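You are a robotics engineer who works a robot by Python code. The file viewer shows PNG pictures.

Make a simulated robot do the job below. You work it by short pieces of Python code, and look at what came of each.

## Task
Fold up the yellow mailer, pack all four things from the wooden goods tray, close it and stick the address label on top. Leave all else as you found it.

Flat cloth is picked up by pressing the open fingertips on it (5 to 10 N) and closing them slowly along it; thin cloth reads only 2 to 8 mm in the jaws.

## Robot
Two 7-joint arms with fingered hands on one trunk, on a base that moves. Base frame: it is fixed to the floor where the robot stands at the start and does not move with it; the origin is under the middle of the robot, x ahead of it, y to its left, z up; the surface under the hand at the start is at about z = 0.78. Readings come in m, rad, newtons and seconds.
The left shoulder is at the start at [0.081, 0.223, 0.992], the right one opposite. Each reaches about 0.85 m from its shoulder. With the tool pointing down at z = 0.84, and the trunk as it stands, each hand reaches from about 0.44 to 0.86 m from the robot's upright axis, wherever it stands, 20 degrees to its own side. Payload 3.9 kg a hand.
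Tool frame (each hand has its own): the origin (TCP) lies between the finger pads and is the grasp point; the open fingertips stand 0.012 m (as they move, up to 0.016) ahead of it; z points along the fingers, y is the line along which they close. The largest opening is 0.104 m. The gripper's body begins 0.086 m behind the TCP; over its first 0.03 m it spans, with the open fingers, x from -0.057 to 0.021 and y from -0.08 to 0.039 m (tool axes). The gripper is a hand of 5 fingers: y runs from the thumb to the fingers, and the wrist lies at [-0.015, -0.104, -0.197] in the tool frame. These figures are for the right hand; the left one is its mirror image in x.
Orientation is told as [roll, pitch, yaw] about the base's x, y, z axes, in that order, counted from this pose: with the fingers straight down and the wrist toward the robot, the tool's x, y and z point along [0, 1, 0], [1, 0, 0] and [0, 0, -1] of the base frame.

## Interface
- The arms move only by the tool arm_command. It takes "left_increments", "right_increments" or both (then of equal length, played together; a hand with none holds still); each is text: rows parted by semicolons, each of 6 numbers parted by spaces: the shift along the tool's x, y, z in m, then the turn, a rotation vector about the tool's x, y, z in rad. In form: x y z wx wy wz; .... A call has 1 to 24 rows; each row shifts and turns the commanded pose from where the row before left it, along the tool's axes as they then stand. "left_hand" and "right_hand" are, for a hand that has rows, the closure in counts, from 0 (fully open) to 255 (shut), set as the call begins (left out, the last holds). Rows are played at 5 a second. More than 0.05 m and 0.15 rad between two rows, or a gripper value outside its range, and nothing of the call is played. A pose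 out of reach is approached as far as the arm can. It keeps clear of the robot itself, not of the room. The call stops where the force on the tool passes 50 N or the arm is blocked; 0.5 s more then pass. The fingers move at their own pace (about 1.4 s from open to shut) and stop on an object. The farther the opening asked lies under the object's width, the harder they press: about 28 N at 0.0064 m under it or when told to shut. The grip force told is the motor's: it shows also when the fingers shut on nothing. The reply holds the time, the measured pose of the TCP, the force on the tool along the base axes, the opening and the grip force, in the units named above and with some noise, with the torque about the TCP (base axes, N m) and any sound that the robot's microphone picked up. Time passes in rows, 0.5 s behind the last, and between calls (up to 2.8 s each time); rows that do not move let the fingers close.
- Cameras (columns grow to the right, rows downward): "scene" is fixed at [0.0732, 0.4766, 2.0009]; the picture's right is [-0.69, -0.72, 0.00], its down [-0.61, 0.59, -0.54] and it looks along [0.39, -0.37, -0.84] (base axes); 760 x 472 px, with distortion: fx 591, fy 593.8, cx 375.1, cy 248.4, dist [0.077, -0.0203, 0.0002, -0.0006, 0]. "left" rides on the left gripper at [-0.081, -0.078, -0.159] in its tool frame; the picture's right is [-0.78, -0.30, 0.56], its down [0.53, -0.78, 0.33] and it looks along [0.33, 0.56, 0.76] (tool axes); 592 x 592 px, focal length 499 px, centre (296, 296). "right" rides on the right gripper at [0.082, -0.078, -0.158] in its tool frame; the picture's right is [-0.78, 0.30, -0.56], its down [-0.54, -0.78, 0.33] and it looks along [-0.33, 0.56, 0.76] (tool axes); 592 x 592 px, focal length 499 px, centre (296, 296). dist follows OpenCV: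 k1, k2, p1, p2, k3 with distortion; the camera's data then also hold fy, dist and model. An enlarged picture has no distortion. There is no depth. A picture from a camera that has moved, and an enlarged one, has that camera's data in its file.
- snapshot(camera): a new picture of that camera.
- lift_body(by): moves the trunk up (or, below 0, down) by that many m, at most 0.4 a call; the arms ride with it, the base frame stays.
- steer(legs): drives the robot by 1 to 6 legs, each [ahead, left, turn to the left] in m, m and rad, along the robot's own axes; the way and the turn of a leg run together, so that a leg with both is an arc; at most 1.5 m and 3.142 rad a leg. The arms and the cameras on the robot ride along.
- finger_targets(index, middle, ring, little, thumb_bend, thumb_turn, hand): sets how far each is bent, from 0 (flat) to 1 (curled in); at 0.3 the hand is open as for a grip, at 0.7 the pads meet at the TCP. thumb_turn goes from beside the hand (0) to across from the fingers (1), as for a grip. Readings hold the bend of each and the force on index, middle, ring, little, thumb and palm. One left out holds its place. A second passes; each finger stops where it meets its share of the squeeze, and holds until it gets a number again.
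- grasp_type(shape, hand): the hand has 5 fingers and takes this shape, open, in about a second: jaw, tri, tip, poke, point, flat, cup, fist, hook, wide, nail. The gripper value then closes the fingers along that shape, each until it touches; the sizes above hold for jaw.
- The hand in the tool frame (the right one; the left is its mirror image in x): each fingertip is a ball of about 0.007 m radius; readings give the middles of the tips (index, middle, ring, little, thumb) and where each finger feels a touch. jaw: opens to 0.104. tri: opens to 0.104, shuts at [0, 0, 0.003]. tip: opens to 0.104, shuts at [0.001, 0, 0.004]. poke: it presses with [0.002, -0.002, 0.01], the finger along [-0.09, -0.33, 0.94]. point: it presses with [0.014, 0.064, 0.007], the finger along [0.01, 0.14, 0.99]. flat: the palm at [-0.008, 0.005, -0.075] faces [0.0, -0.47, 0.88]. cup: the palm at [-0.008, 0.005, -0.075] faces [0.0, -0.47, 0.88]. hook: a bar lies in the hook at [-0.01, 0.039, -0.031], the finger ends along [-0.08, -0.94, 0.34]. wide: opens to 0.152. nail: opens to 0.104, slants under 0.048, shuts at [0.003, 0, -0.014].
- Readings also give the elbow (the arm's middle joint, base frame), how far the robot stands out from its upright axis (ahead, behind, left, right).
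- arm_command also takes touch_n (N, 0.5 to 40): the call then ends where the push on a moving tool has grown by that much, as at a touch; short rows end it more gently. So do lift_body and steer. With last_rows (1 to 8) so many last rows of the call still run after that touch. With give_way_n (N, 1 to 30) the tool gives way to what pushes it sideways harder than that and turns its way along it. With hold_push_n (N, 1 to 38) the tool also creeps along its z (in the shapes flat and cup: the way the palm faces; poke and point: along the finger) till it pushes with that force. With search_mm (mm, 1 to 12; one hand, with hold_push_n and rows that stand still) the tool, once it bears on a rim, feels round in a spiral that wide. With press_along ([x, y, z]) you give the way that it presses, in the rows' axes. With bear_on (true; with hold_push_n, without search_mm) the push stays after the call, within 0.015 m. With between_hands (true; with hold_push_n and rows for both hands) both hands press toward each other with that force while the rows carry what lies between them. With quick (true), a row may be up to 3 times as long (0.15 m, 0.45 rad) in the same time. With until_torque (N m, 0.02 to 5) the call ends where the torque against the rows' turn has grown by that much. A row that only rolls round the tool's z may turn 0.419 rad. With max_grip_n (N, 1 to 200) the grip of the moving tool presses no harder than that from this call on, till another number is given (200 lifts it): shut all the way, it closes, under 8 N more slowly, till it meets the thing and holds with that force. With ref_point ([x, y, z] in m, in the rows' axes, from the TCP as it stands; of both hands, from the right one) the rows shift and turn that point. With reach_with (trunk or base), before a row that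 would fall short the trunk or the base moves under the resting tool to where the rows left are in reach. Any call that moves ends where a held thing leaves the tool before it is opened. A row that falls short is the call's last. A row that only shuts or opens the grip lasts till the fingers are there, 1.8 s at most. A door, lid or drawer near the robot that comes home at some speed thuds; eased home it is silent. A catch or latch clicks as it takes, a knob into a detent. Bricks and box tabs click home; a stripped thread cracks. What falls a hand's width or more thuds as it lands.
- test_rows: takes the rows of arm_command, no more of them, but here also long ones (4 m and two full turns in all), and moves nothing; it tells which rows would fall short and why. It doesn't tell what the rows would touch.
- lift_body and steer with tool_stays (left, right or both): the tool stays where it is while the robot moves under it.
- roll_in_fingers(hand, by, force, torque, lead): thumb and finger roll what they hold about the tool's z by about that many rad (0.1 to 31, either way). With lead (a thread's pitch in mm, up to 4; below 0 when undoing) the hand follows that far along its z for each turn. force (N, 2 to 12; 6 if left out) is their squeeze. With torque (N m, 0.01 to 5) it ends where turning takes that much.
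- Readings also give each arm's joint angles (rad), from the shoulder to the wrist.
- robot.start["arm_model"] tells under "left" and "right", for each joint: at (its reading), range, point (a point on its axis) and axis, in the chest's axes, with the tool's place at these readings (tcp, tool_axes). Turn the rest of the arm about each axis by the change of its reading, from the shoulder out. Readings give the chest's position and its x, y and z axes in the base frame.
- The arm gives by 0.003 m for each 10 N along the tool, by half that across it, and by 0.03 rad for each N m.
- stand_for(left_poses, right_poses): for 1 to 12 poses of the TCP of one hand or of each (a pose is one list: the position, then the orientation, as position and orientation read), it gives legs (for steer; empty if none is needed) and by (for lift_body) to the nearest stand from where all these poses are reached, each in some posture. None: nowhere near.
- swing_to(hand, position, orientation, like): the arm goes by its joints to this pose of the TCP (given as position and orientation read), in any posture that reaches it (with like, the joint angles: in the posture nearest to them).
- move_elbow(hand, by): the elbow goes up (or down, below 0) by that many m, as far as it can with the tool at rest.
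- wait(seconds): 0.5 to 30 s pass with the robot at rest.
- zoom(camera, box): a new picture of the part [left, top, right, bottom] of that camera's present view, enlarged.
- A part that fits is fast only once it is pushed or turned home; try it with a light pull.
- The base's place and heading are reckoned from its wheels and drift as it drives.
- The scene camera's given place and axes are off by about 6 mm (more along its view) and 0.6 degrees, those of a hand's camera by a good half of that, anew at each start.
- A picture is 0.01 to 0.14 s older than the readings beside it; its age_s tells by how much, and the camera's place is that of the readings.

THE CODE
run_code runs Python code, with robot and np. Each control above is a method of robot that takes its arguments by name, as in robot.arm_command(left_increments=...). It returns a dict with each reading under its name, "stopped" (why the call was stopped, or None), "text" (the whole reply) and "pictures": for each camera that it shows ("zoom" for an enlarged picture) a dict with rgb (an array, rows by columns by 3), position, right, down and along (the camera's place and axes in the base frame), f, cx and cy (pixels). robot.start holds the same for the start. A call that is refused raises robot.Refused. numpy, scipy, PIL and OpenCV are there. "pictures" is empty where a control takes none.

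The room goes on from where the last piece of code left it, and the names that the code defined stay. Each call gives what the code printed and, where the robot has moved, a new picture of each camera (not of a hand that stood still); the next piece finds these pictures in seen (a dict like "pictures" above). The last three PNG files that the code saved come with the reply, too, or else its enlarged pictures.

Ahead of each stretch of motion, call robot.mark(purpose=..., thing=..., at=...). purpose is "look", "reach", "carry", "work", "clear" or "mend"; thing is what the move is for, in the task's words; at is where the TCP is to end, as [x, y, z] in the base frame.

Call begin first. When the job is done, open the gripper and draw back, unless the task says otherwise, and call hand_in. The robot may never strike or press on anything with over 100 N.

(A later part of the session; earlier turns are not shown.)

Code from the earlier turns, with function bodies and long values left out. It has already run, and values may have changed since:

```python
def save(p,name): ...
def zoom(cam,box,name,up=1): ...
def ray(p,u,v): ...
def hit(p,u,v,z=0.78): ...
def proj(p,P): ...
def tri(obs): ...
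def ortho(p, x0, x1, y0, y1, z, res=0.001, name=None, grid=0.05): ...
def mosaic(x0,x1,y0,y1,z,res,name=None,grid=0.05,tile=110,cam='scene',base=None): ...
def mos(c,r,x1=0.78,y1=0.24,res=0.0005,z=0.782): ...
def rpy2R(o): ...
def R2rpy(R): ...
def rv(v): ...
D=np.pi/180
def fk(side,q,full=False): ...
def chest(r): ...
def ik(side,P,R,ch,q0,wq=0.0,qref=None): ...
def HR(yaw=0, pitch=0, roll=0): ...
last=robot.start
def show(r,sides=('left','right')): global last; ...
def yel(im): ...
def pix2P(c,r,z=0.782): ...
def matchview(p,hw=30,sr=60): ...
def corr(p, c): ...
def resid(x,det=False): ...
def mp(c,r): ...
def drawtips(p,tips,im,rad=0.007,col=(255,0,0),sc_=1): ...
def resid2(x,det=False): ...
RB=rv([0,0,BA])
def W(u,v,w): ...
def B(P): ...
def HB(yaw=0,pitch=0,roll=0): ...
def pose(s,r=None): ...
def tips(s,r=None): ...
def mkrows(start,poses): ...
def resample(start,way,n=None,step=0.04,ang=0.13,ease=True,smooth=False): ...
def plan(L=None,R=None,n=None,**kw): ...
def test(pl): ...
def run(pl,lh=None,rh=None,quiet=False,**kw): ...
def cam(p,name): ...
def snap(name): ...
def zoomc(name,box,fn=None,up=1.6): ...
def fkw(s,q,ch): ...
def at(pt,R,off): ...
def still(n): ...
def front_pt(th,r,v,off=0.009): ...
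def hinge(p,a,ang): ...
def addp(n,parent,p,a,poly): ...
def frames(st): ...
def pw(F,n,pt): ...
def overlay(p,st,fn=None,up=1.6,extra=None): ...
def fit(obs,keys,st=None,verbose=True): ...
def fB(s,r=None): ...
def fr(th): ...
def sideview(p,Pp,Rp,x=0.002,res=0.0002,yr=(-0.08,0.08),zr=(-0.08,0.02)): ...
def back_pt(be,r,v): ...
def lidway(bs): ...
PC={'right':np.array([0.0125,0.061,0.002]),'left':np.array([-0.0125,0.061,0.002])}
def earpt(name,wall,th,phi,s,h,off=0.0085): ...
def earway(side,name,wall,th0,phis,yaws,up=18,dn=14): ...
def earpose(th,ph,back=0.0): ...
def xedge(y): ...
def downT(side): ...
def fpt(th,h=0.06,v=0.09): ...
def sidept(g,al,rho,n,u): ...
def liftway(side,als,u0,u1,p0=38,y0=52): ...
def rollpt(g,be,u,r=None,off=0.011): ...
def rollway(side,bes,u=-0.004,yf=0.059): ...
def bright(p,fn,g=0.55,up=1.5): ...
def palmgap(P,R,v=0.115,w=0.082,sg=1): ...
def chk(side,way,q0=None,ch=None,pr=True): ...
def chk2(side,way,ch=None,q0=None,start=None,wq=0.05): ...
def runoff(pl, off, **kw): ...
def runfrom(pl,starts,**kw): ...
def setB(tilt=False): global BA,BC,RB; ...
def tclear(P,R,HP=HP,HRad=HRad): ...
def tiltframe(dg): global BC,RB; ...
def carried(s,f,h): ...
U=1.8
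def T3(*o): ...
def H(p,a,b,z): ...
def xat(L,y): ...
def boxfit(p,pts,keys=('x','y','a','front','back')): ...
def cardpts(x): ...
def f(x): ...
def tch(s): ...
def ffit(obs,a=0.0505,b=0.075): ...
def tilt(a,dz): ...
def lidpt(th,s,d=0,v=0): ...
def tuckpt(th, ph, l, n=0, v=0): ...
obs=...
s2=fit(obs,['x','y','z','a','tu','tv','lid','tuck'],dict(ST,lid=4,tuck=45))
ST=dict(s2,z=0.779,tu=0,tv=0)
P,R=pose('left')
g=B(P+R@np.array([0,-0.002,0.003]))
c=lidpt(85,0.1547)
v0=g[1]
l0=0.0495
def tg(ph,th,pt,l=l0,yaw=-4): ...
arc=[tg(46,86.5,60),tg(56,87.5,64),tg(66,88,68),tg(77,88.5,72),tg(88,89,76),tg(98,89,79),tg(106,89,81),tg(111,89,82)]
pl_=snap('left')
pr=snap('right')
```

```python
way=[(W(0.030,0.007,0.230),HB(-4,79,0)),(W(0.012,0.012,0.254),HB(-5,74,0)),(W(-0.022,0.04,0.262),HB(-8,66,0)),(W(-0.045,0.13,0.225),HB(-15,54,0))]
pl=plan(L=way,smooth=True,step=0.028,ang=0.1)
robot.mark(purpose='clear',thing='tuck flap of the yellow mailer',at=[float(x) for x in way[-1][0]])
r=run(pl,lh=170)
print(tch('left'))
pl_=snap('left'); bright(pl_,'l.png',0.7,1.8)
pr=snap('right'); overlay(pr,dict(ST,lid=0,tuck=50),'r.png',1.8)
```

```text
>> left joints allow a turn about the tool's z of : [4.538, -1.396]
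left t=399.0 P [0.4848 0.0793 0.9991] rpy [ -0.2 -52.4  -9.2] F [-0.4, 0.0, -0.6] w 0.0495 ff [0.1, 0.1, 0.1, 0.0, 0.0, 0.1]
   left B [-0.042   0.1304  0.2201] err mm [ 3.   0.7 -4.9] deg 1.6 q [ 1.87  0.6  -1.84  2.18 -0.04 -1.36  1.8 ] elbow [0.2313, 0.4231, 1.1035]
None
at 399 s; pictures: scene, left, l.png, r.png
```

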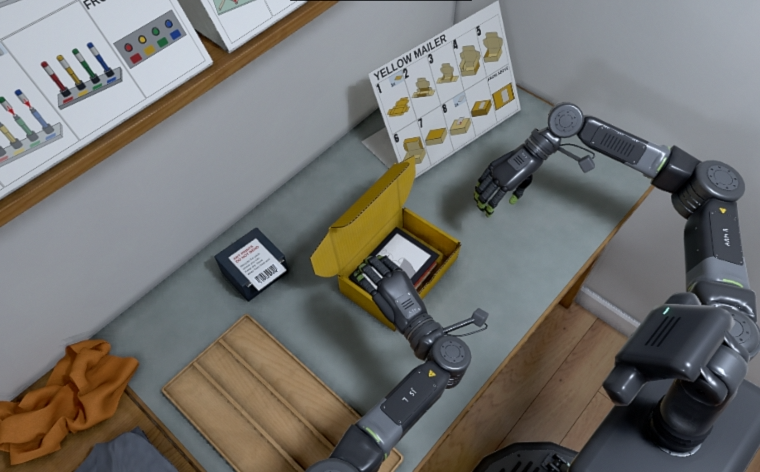

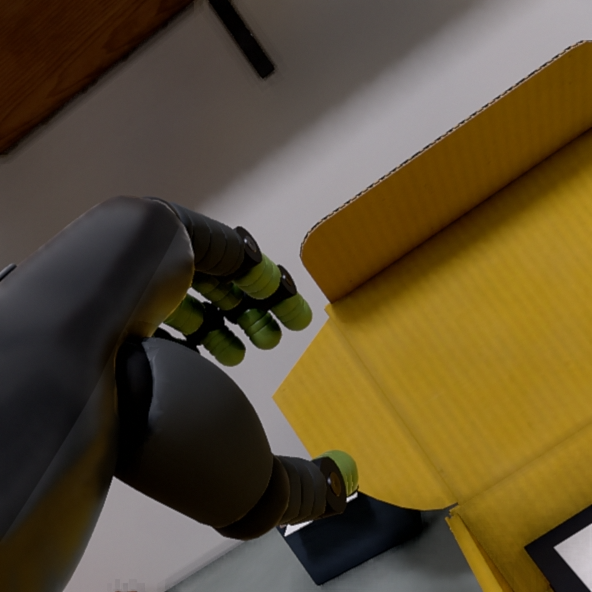

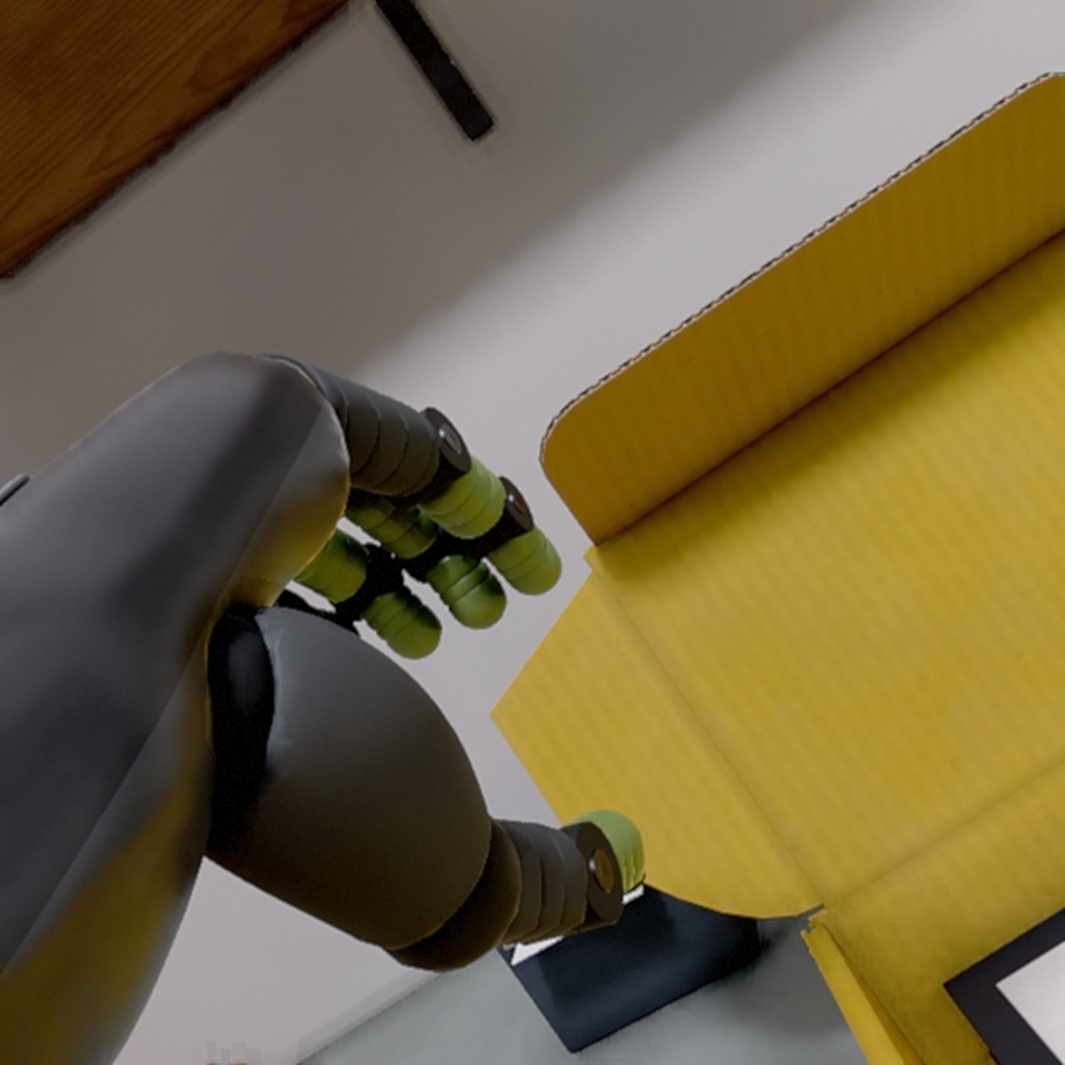

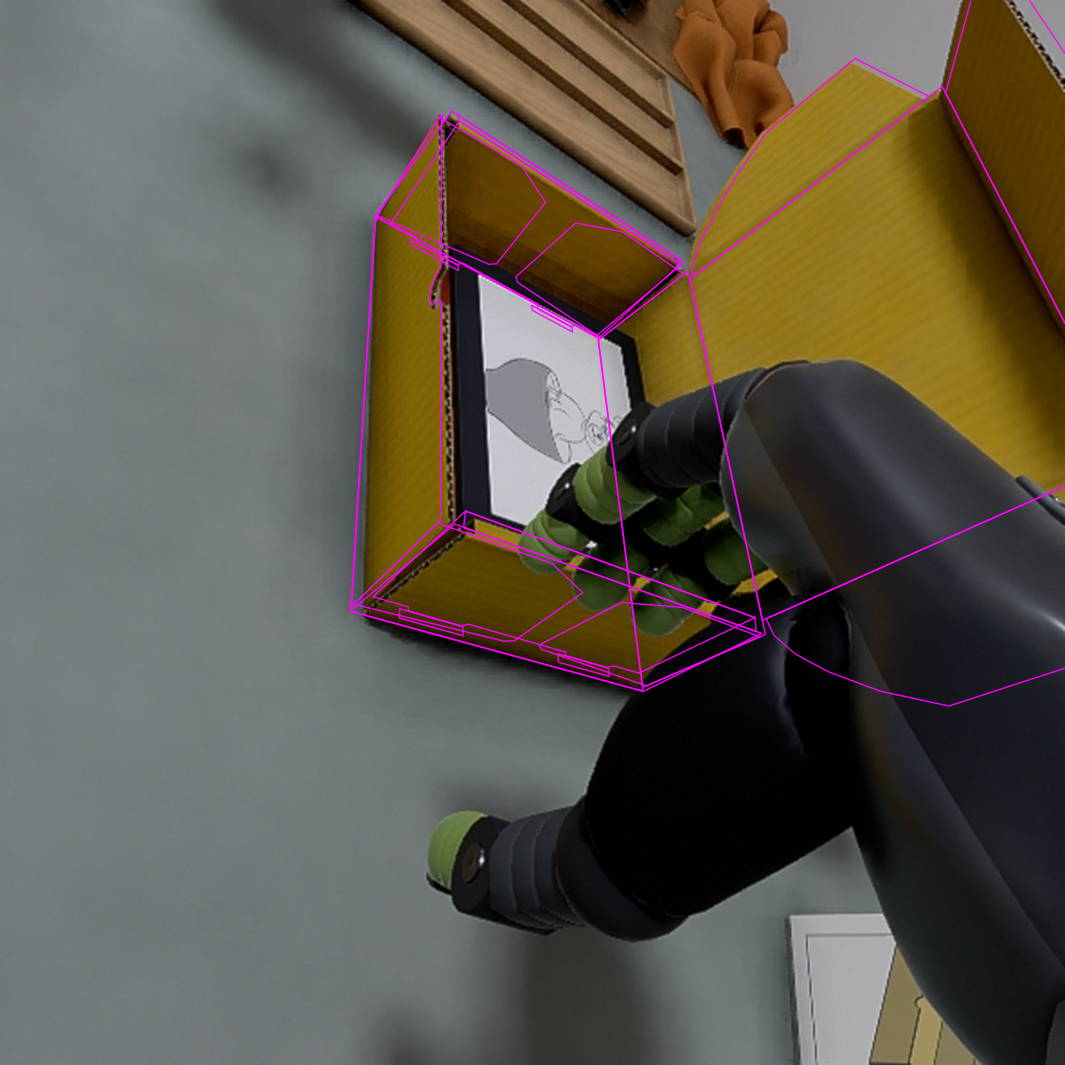

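```python
obs=[(pr,'sideR',(-0.0803,-0.195,0.0),(464/U,533/U)),(pr,'sideR',(-0.0803,-0.1215,0.0),(364/U,616/U)),(pr,'front',(-0.152,-0.118,0.0),(448/U,527/U)),(pr,'front',(-0.152,0.118,0.0),(441/U,117/U)),
(pr,'lid',(0.3077,0.111),(941/U,91/U)),(pr,'dustL',(0.2784,0.174),(853/U,64/U)),(pl_,'lid',(0.3077,0.111),(586/U,552/U)),(pl_,'dustL',(0.2784,0.174),(491/U,714/U)),(pl_,'tuck',(0.358,0.1055),(540/U,460/U)),(pl_,'tuck',(0.3755,0.088),(582/U,394/U)),(pl_,'back',(0.153,0.111),(823/U,907/U))]
s2=fit(obs,['x','y','a','lid','tuck','dustL','back'],dict(ST,lid=0,tuck=55))
overlay(pr,s2,'r.png',1.8); overlay(pl_,s2,'l.png',1.8)
ps=zoomc('scene',[290,140,490,340]); overlay(ps,s2,'s.png',1.8)
```

```text
{'x': 0.5425, 'y': -0.0475, 'a': 6.0014, 'lid': 7.467, 'tuck': 47.3172, 'dustL': 0.4004, 'back': 80.3133} res mm [ 0.2  1.  -1.4  1.5 -0.5  0.1  0.6  0.1  0.8 -1.2  1.6 -1.7  1.2  0.9  1.3  0.3  1.1  1.8 -5.2  2.   2.3 -1.7]
at 399 s; pictures: r.png, l.png, s.png
```

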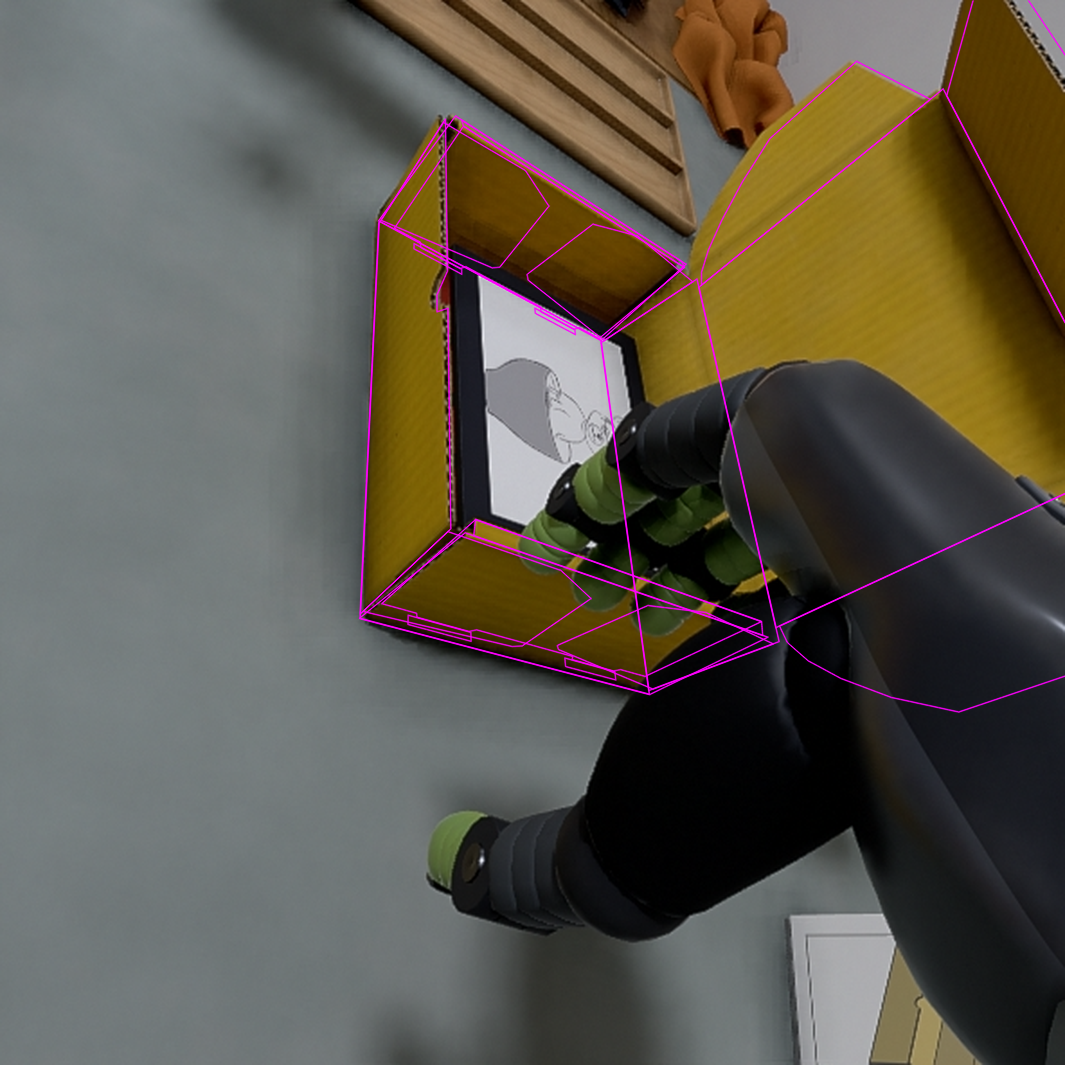

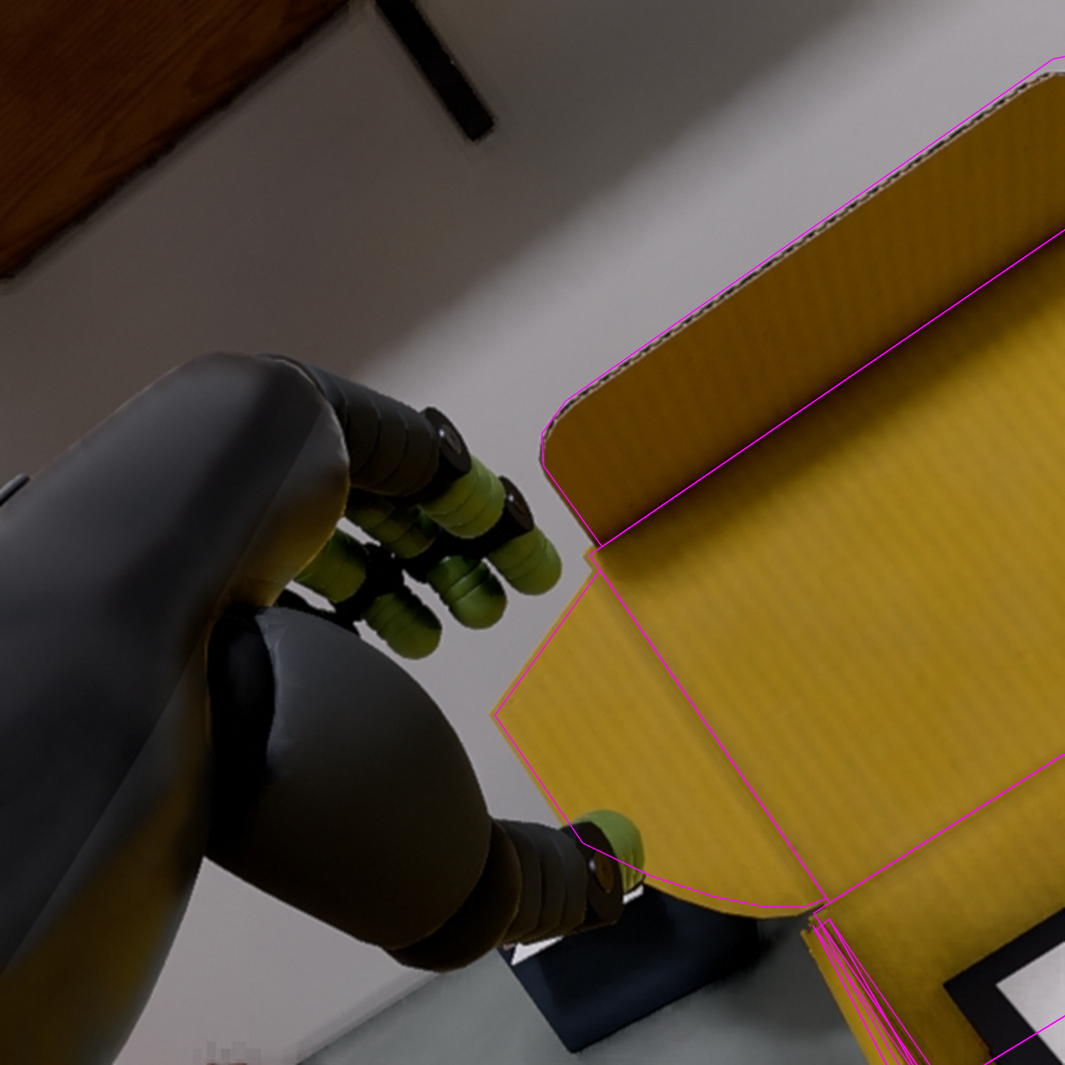

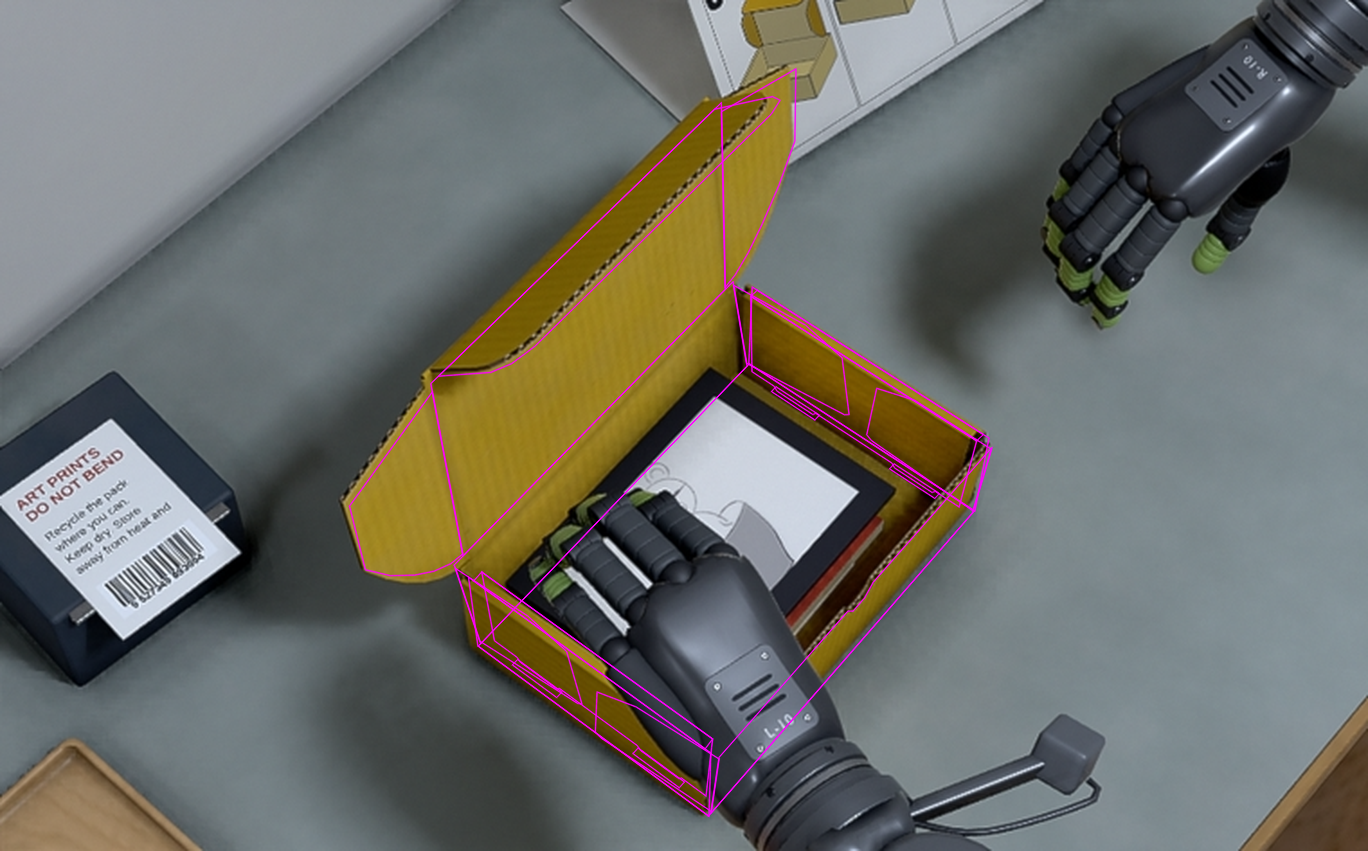

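```python
ST=fit([o for o in obs if not (o[1]=='tuck' and o[2][0]>0.37)],['x','y','a','lid','tuck'],dict(ST,lid=0,tuck=50,back=85)); setB()
F=frames(ST); HG=B(pw(F,'back',(0.153,0))); TH0=180-ST['back']-ST['lid']; print(HG,TH0)
SG={'left':1,'right':-1}
def fdir(side,R): 
    f=R@np.array([-0.01*SG[side],0.14,0.99]); return (f/np.linalg.norm(f))@RB
def flap_tip(side,th,ph,yaw=25,pitch=47,se=0.118,a=0.025,gap=0.0,du=0.0,dt=None,st=None):
    g=SG[side]; R=HB(-g*yaw,pitch,0); f=fdir(side,R)
    e=np.array([-np.cos(th*D),0,np.sin(th*D)]); dn=np.array([-np.sin(th*D),0,-np.cos(th*D)]); vv=np.array([0,g,0.])
    fd=np.cos(ph*D)*vv+np.sin(ph*D)*dn; no=np.sin(ph*D)*vv-np.cos(ph*D)*dn
    C=lambda s:lidpt(th,s,0,g*0.111)
    if dt is None:
        E=C(se)+0.063*fd; n=np.cross(f,e); n/=np.linalg.norm(n); n*=np.sign(n@vv)
        tip=E+0.009*n+a*f
    else: tip=C(st)+dt*fd+0.0085*no
    tip=tip+gap*vv+np.array([du,0,0])
    rel=tip-C(0)
    return at(tip,R,PC[side]),tip,(rel@e,rel@fd,rel@no)
for ph in (0,20,40,55,65,75): print(ph,[np.round(x,4) for x in flap_tip('left',TH0-3,ph)[1:]])
ways={}
for s in ('left','right'):
    w=[flap_tip(s,TH0,0,gap=0.025,du=-0.06)[0],flap_tip(s,TH0,0,gap=0.008)[0]]+[flap_tip(s,TH0-3,ph)[0] for ph in (20,45,65)]+[flap_tip(s,th,98,dt=0.042,st=0.106,pitch=p)[0] for th,p in ((TH0-3,47),(70,43),(50,38),(33,33))]
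    ways[s]=w; print(chk2(s,w).round(2))
r=robot.test_rows(left_increments=mkrows(pose('left'),ways['left']),right_increments=mkrows(pose('right'),ways['right'])); print(r['text'])
```

```text
{'x': 0.543, 'y': -0.0465, 'a': 5.9867, 'lid': 0.1675, 'tuck': 46.6927} res mm [ 0.7  0.3 -0.8  0.7 -0.  -0.6  1.1 -0.2  1.8 -1.1  2.2 -2.1  0.2  1.1  0.4  0.3 -0.9  0.6  2.5  0.8]
[ 0.0864 -0.      0.0742] 94.83249831147445
0 [array([0.1124, 0.1733, 0.1777]), array([0.1043, 0.0623, 0.0227])]
20 [array([0.0909, 0.1695, 0.1784]), array([0.1043, 0.0545, 0.0211])]
40 [array([0.072 , 0.1585, 0.179 ]), array([0.1043, 0.0478, 0.0169])]
55 [array([0.0608, 0.1464, 0.1794]), array([0.1043, 0.0439, 0.0124])]
65 [array([0.0554, 0.1369, 0.1795]), array([0.1043, 0.0421, 0.0089])]
75 [array([0.0516, 0.1266, 0.1797]), array([0.1043, 0.0408, 0.0052])]
[[ 0.    0.61  3.    0.4   0.13  0.47  0.89  0.89  0.77 -0.79  1.9   0.16 -0.6   0.86]
 [ 0.    0.87  3.    0.46  0.17  0.43  0.89  0.98  0.61 -0.78  1.65  0.27 -0.52  0.68]
 [ 0.    0.75  3.    0.43  0.15  0.42  0.87  0.9   0.59 -0.72  1.76  0.22 -0.61  0.68]
 [ 0.    0.66  3.    0.41  0.15  0.41  0.86  0.85  0.57 -0.7   1.85  0.16 -0.68  0.69]
 [ 0.    0.62  3.    0.4   0.15  0.4   0.85  0.84  0.53 -0.7   1.89  0.11 -0.73  0.7 ]
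 [ 0.    0.61  3.    0.4   0.16  0.39  0.85  0.84  0.47 -0.72  1.9   0.05 -0.79  0.72]
 [ 0.    0.48  3.    0.37  0.14  0.4   0.84  0.78  0.51 -0.74  2.03  0.05 -0.9   0.74]
 [ 0.    0.42  3.    0.35  0.13  0.4   0.83  0.74  0.53 -0.77  2.1   0.07 -0.99  0.74]
 [ 0.    0.41  3.    0.35  0.12  0.4   0.83  0.72  0.53 -0.79  2.1   0.1  -1.04  0.73]]
[[ 0.    1.01  1.    0.49  0.14 -0.38  0.84  0.7   0.61 -0.02  1.49  1.4  -0.78 -0.71]
 [ 0.    0.9   1.    0.53  0.19 -0.35  0.86  0.89  0.5  -0.09  1.25  1.38 -0.77 -0.82]
 [ 0.    0.95  1.    0.5   0.17 -0.36  0.85  0.79  0.54 -0.1   1.42  1.34 -0.74 -0.69]
 [ 0.    0.96  3.    0.48  0.15 -0.38  0.84  0.72  0.59 -0.12  1.55  1.29 -0.71 -0.57]
 [ 0.    0.88  3.    0.46  0.14 -0.38  0.84  0.68  0.62 -0.16  1.64  1.22 -0.67 -0.46]
 [ 0.    0.8   3.    0.44  0.13 -0.39  0.84  0.67  0.63 -0.22  1.71  1.12 -0.63 -0.32]
 [ 0.    0.66  3.    0.41  0.1  -0.42  0.85  0.57  0.76 -0.24  1.85  1.06 -0.62 -0.16]
 [ 0.    0.59  3.    0.39  0.08 -0.44  0.87  0.51  0.86 -0.29  1.92  1.02 -0.61 -0.04]
 [ 0.    0.58  3.    0.39  0.07 -0.46  0.88  0.51  0.92 -0.36  1.94  0.99 -0.62  0.03]]
every row is in reach
left fingertips at the last pose, as now bent (base frame): [[0.484, 0.079, 0.853], [0.491, 0.094, 0.854], [0.494, 0.111, 0.857], [0.494, 0.126, 0.868], [0.434, 0.102, 0.819]]
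right fingertips at the last pose, as now bent (base frame): [[0.514, -0.179, 0.858], [0.523, -0.193, 0.858], [0.53, -0.208, 0.862], [0.534, -0.223, 0.873], [0.464, -0.216, 0.818]]
at 399 s; pictures: scene
```

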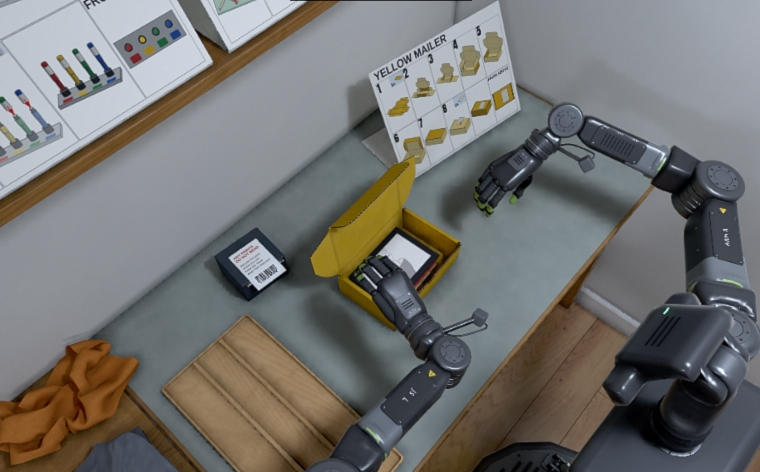

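```python
pre={s:flap_tip(s,TH0,0,gap=0.008)[0] for s in SG}
robot.mark(purpose='reach',thing='dust flaps of the yellow mailer',at=[float(x) for x in pre['left'][0]])
show(robot.grasp_type(shape='point',hand='left'),sides=['left']); show(robot.grasp_type(shape='point',hand='right'),sides=['right'])
wl=[flap_tip('left',TH0,0,gap=0.014,du=-0.055)[0],pre['left']]; wl[0]=(wl[0][0]+[0,0,0.02],wl[0][1])
wr=[flap_tip('right',TH0,0,gap=0.018,du=-0.06,yaw=35,pitch=38)[0],pre['right']]
pl=plan(L=wl,R=wr,smooth=True,step=0.035,ang=0.11)
r=run(pl)
for s in SG: print(s,B(tips(s)[0]),B(tips(s)[4]),tch(s),last[s+'_fingertips'][0])
pl_=snap('left'); overlay(pl_,ST,'l.png',1.8)
pr=snap('right'); overlay(pr,ST,'r.png',1.8)
```

```text
left t=400.6 P [0.4844 0.0789 0.9991] rpy [ -0.3 -52.4  -9.1] F [-0.8, 0.1, -0.2] w 0.0001 ff [0.0, 0.1, 0.0, 0.1, 0.0, 0.0]
right t=402.2 P [ 0.4551 -0.2677  0.9288] rpy [ -0.7 -10.1  77.2] F [0.3, 0.1, 0.1] w 0.0004 ff [0.1, 0.0, 0.0, 0.0, 0.0, 0.1]
  >> left joints allow a turn about the tool's z of : [5.411, -3.84]
  >> right joints allow a turn about the tool's z of : [0.524, -1.222]
left t=405.0 P [0.6046 0.1746 0.9058] rpy [ -0.3 -47.  -19. ] F [-0.2, -0.1, -0.5] w 0.0001 ff [0.0, 0.0, 0.0, 0.0, 0.0, 0.0]
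right t=405.0 P [ 0.6483 -0.2486  0.9095] rpy [  0.4 -47.   30.8] F [0.3, -0.5, 0.3] w 0.0004 ff [0.2, 0.0, 0.0, 0.0, 0.1, 0.0]
   left B [0.0843 0.2135 0.1268] err mm [-0.8  0.5 -3.6] deg 0.3 q [ 1.72  0.77 -1.87  1.67 -0.33 -0.56  1.98] elbow [0.2012, 0.4656, 1.058]
   right B [ 0.0836 -0.212   0.1305] err mm [-1.6  0.3 -0.2] deg 0.3 q [ 1.25  0.94 -1.09  1.28  2.41 -0.25 -1.13] elbow [0.1743, -0.4491, 0.9753]
left [0.118  0.183  0.1729] [0.0782 0.1983 0.1674] None [-0.0134, 0.0633, 0.0004]
right [ 0.1165 -0.1812  0.1772] [ 0.0772 -0.1955  0.1713] None [0.0142, 0.0633, -0.0005]
at 405 s; pictures: scene, right, left, l.png, r.png
```

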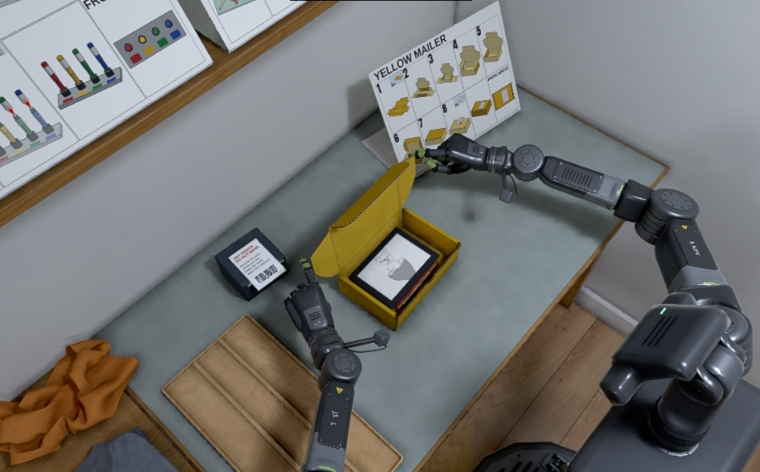

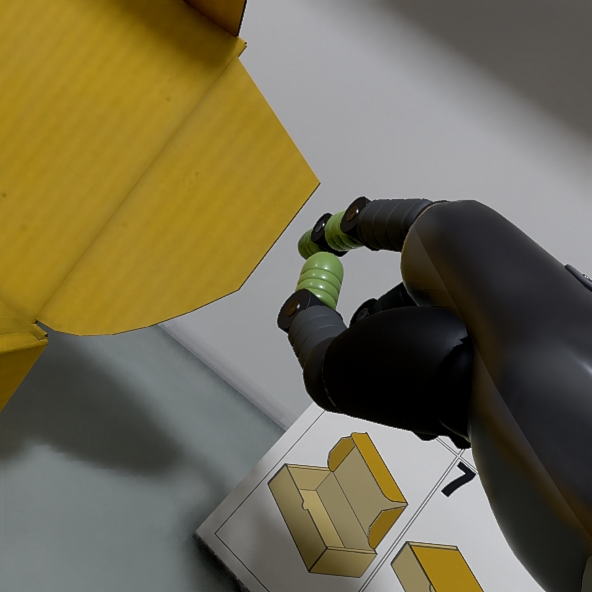

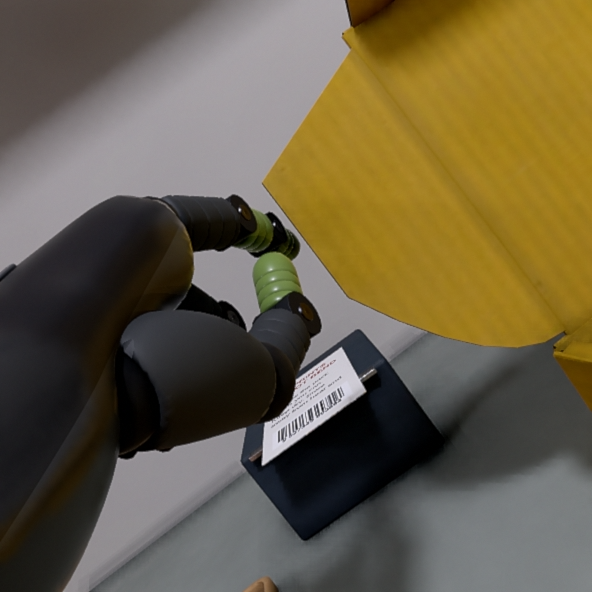

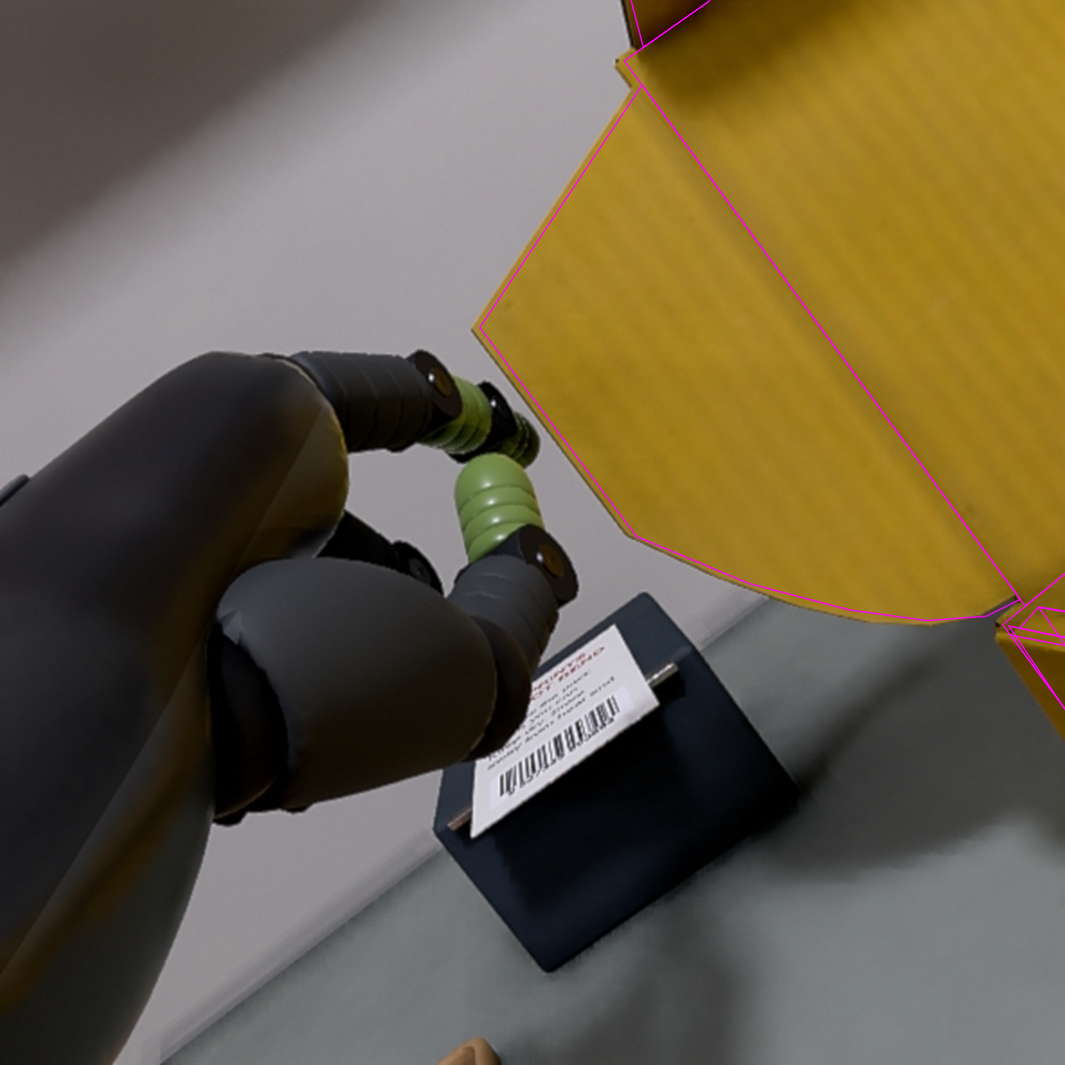

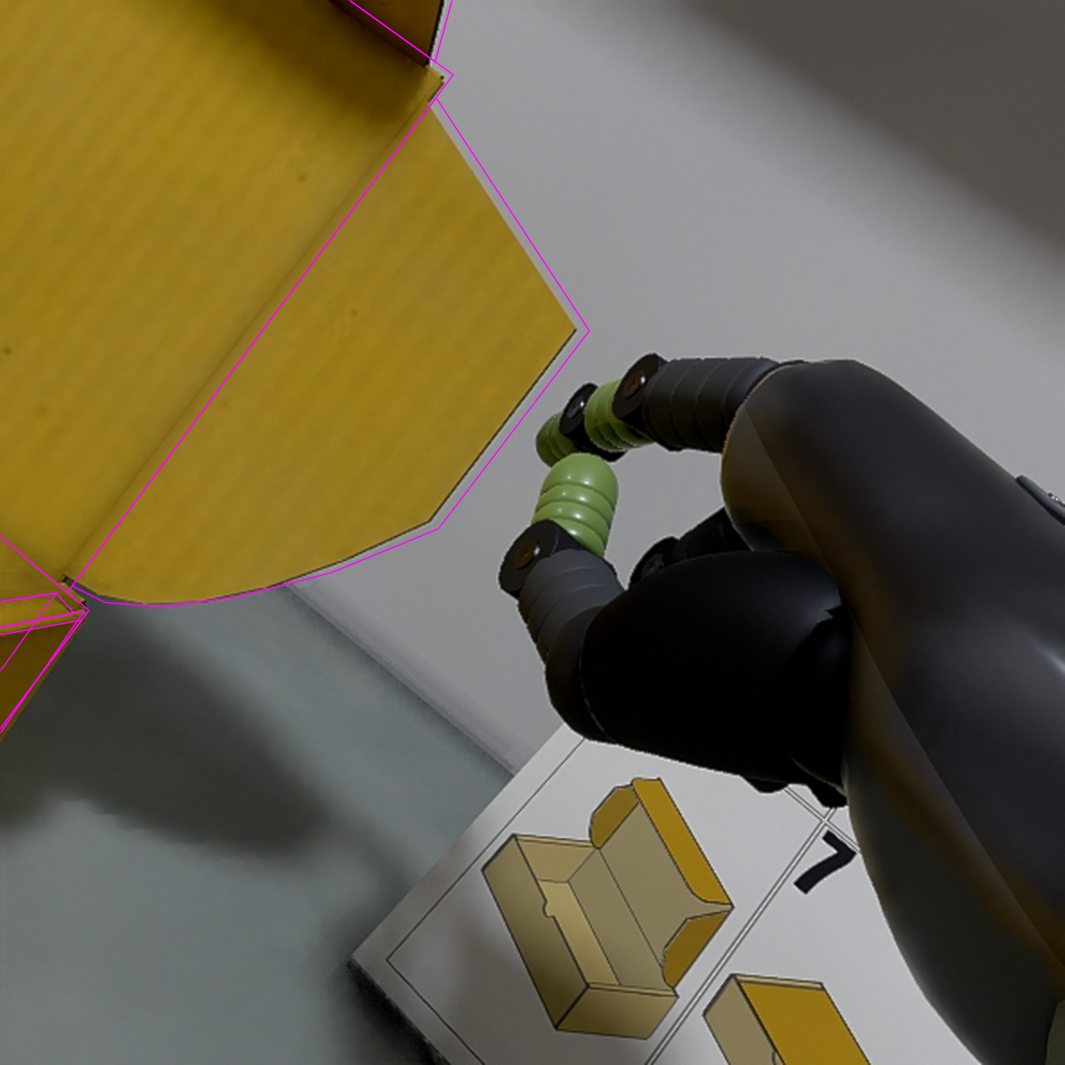

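```python
pl_lab=pl_
obs=[(pl_,'dustL',(0.2784,0.174),(472/U,329/U)),(pl_,'dustL',(0.2208,0.174),(628/U,536/U)),(pl_,'lid',(0.3077,0.111),(618/U,63/U)),(pl_,'lid',(0.155,0.111),(1016/U,602/U)),
(pr,'dustR',(0.2784,-0.174),(577/U,329/U)),(pr,'dustR',(0.2208,-0.174),(431/U,521/U)),(pr,'lid',(0.3077,-0.111),(443/U,79/U)),(pr,'lid',(0.155,-0.111),(67/U,579/U))]
s2=fit(obs,['x','y','a','lid'])
s3=fit(obs,['x','y','a','lid','dustL','dustR'])
s4=fit(obs,['y'])
```

```text
{'x': 0.5427, 'y': -0.0453, 'a': 6.6003, 'lid': -0.2501} res mm [-0.   0.7  0.5  1.4 -0.3  0.6  0.3  0.7  1.2 -0.5  0.5  0.4  1.  -1.3  0.3  0.2]
{'x': 0.5427, 'y': -0.0453, 'a': 6.5888, 'lid': -0.3143, 'dustL': 1.4465, 'dustR': 0.2708} res mm [-0.   0.3  0.8  1.3 -0.4  0.8  0.2  0.7  1.1 -0.5  0.4  0.3  1.  -1.3  0.3  0.2]
{'y': -0.0447} res mm [ 0.2  0.6  0.4  1.  -0.1  0.5 -0.5  0.3  1.4 -0.7  0.4  0.6  1.  -2.   0.   0.5]
at 405 s; pictures: none, as the robot has not moved
```

```python
ST=s2; setB(); F=frames(ST); HG=B(pw(F,'back',(0.153,0))); TH0=180-ST['back']-ST['lid']
robot.mark(purpose='work',thing='dust flaps of the yellow mailer',at=[float(x) for x in flap_tip('left',TH0-3,98,dt=0.042,st=0.106)[0][0]])
def both(seq,**kw): return {s:[flap_tip(s,th,ph,gap=g,**dict(kw,**(o[0] if o else {})))[0] for th,ph,g,*o in seq] for s in SG}
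def rep():
    for s in SG: print(s,'tipB',B(tips(s)[0]),'F',fB(s),'ff',last[s+'_finger forces'],tch(s),last[s+'_fingertips'][0])
pl=both([(TH0,0,0.004),(TH0,0,0.0),(TH0-1,0,-0.0025)])
r=run(pl,quiet=True); rep(); cmd={s:pl[s][-1] for s in SG}
ok=all(0.5<last[s+'_finger forces'][0]<12 for s in SG)
if ok:
    pl=both([(TH0-4,4,-0.003),(TH0-7,9,-0.0035),(TH0-8,16,-0.004),(TH0-7,25,-0.004),(TH0-5,35,-0.003),(TH0-4,45,-0.002)])
    r=runfrom(pl,cmd); rep(); cmd={s:pl[s][-1] for s in SG}
SX=dict(ST,lid=4,dustL=45,dustR=45) if ok else ST
pl_=snap('left'); overlay(pl_,SX,'l.png',1.8)
pr=snap('right'); overlay(pr,SX,'r.png',1.8)
```

```text
>> left joints allow a turn about the tool's z of : [5.411, -3.665]
  >> right joints allow a turn about the tool's z of : [0.524, -1.222]
left t=406.0 P [0.6019 0.1666 0.9107] rpy [ -0.2 -47.  -18. ] F [-0.7, 0.4, 0.6] w 0.0961 ff [1.4, 0.1, 0.1, 0.0, 0.0, 0.1]
right t=406.0 P [ 0.6491 -0.2375  0.91  ] rpy [ -0.3 -47.1  31.7] F [0.5, 0.1, 0.2] w 0.0004 ff [0.4, 0.0, 0.1, 0.0, 0.1, 0.0]
left tipB [0.1161 0.1744 0.1785] F [-0.6  0.5  0.6] ff [1.4, 0.1, 0.1, 0.0, 0.0, 0.1] [[-0.0199, 0.0587, -0.0199], None, None, None, None] [-0.013, 0.063, -0.0011]
right tipB [ 0.1164 -0.1721  0.1777] F [0.5 0.  0.2] ff [0.4, 0.0, 0.1, 0.0, 0.1, 0.0] [[0.021, 0.0589, -0.0203], None, None, None, None] [0.0142, 0.0633, -0.0005]
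at 406 s; pictures: scene, right, left, l.png, r.png
```

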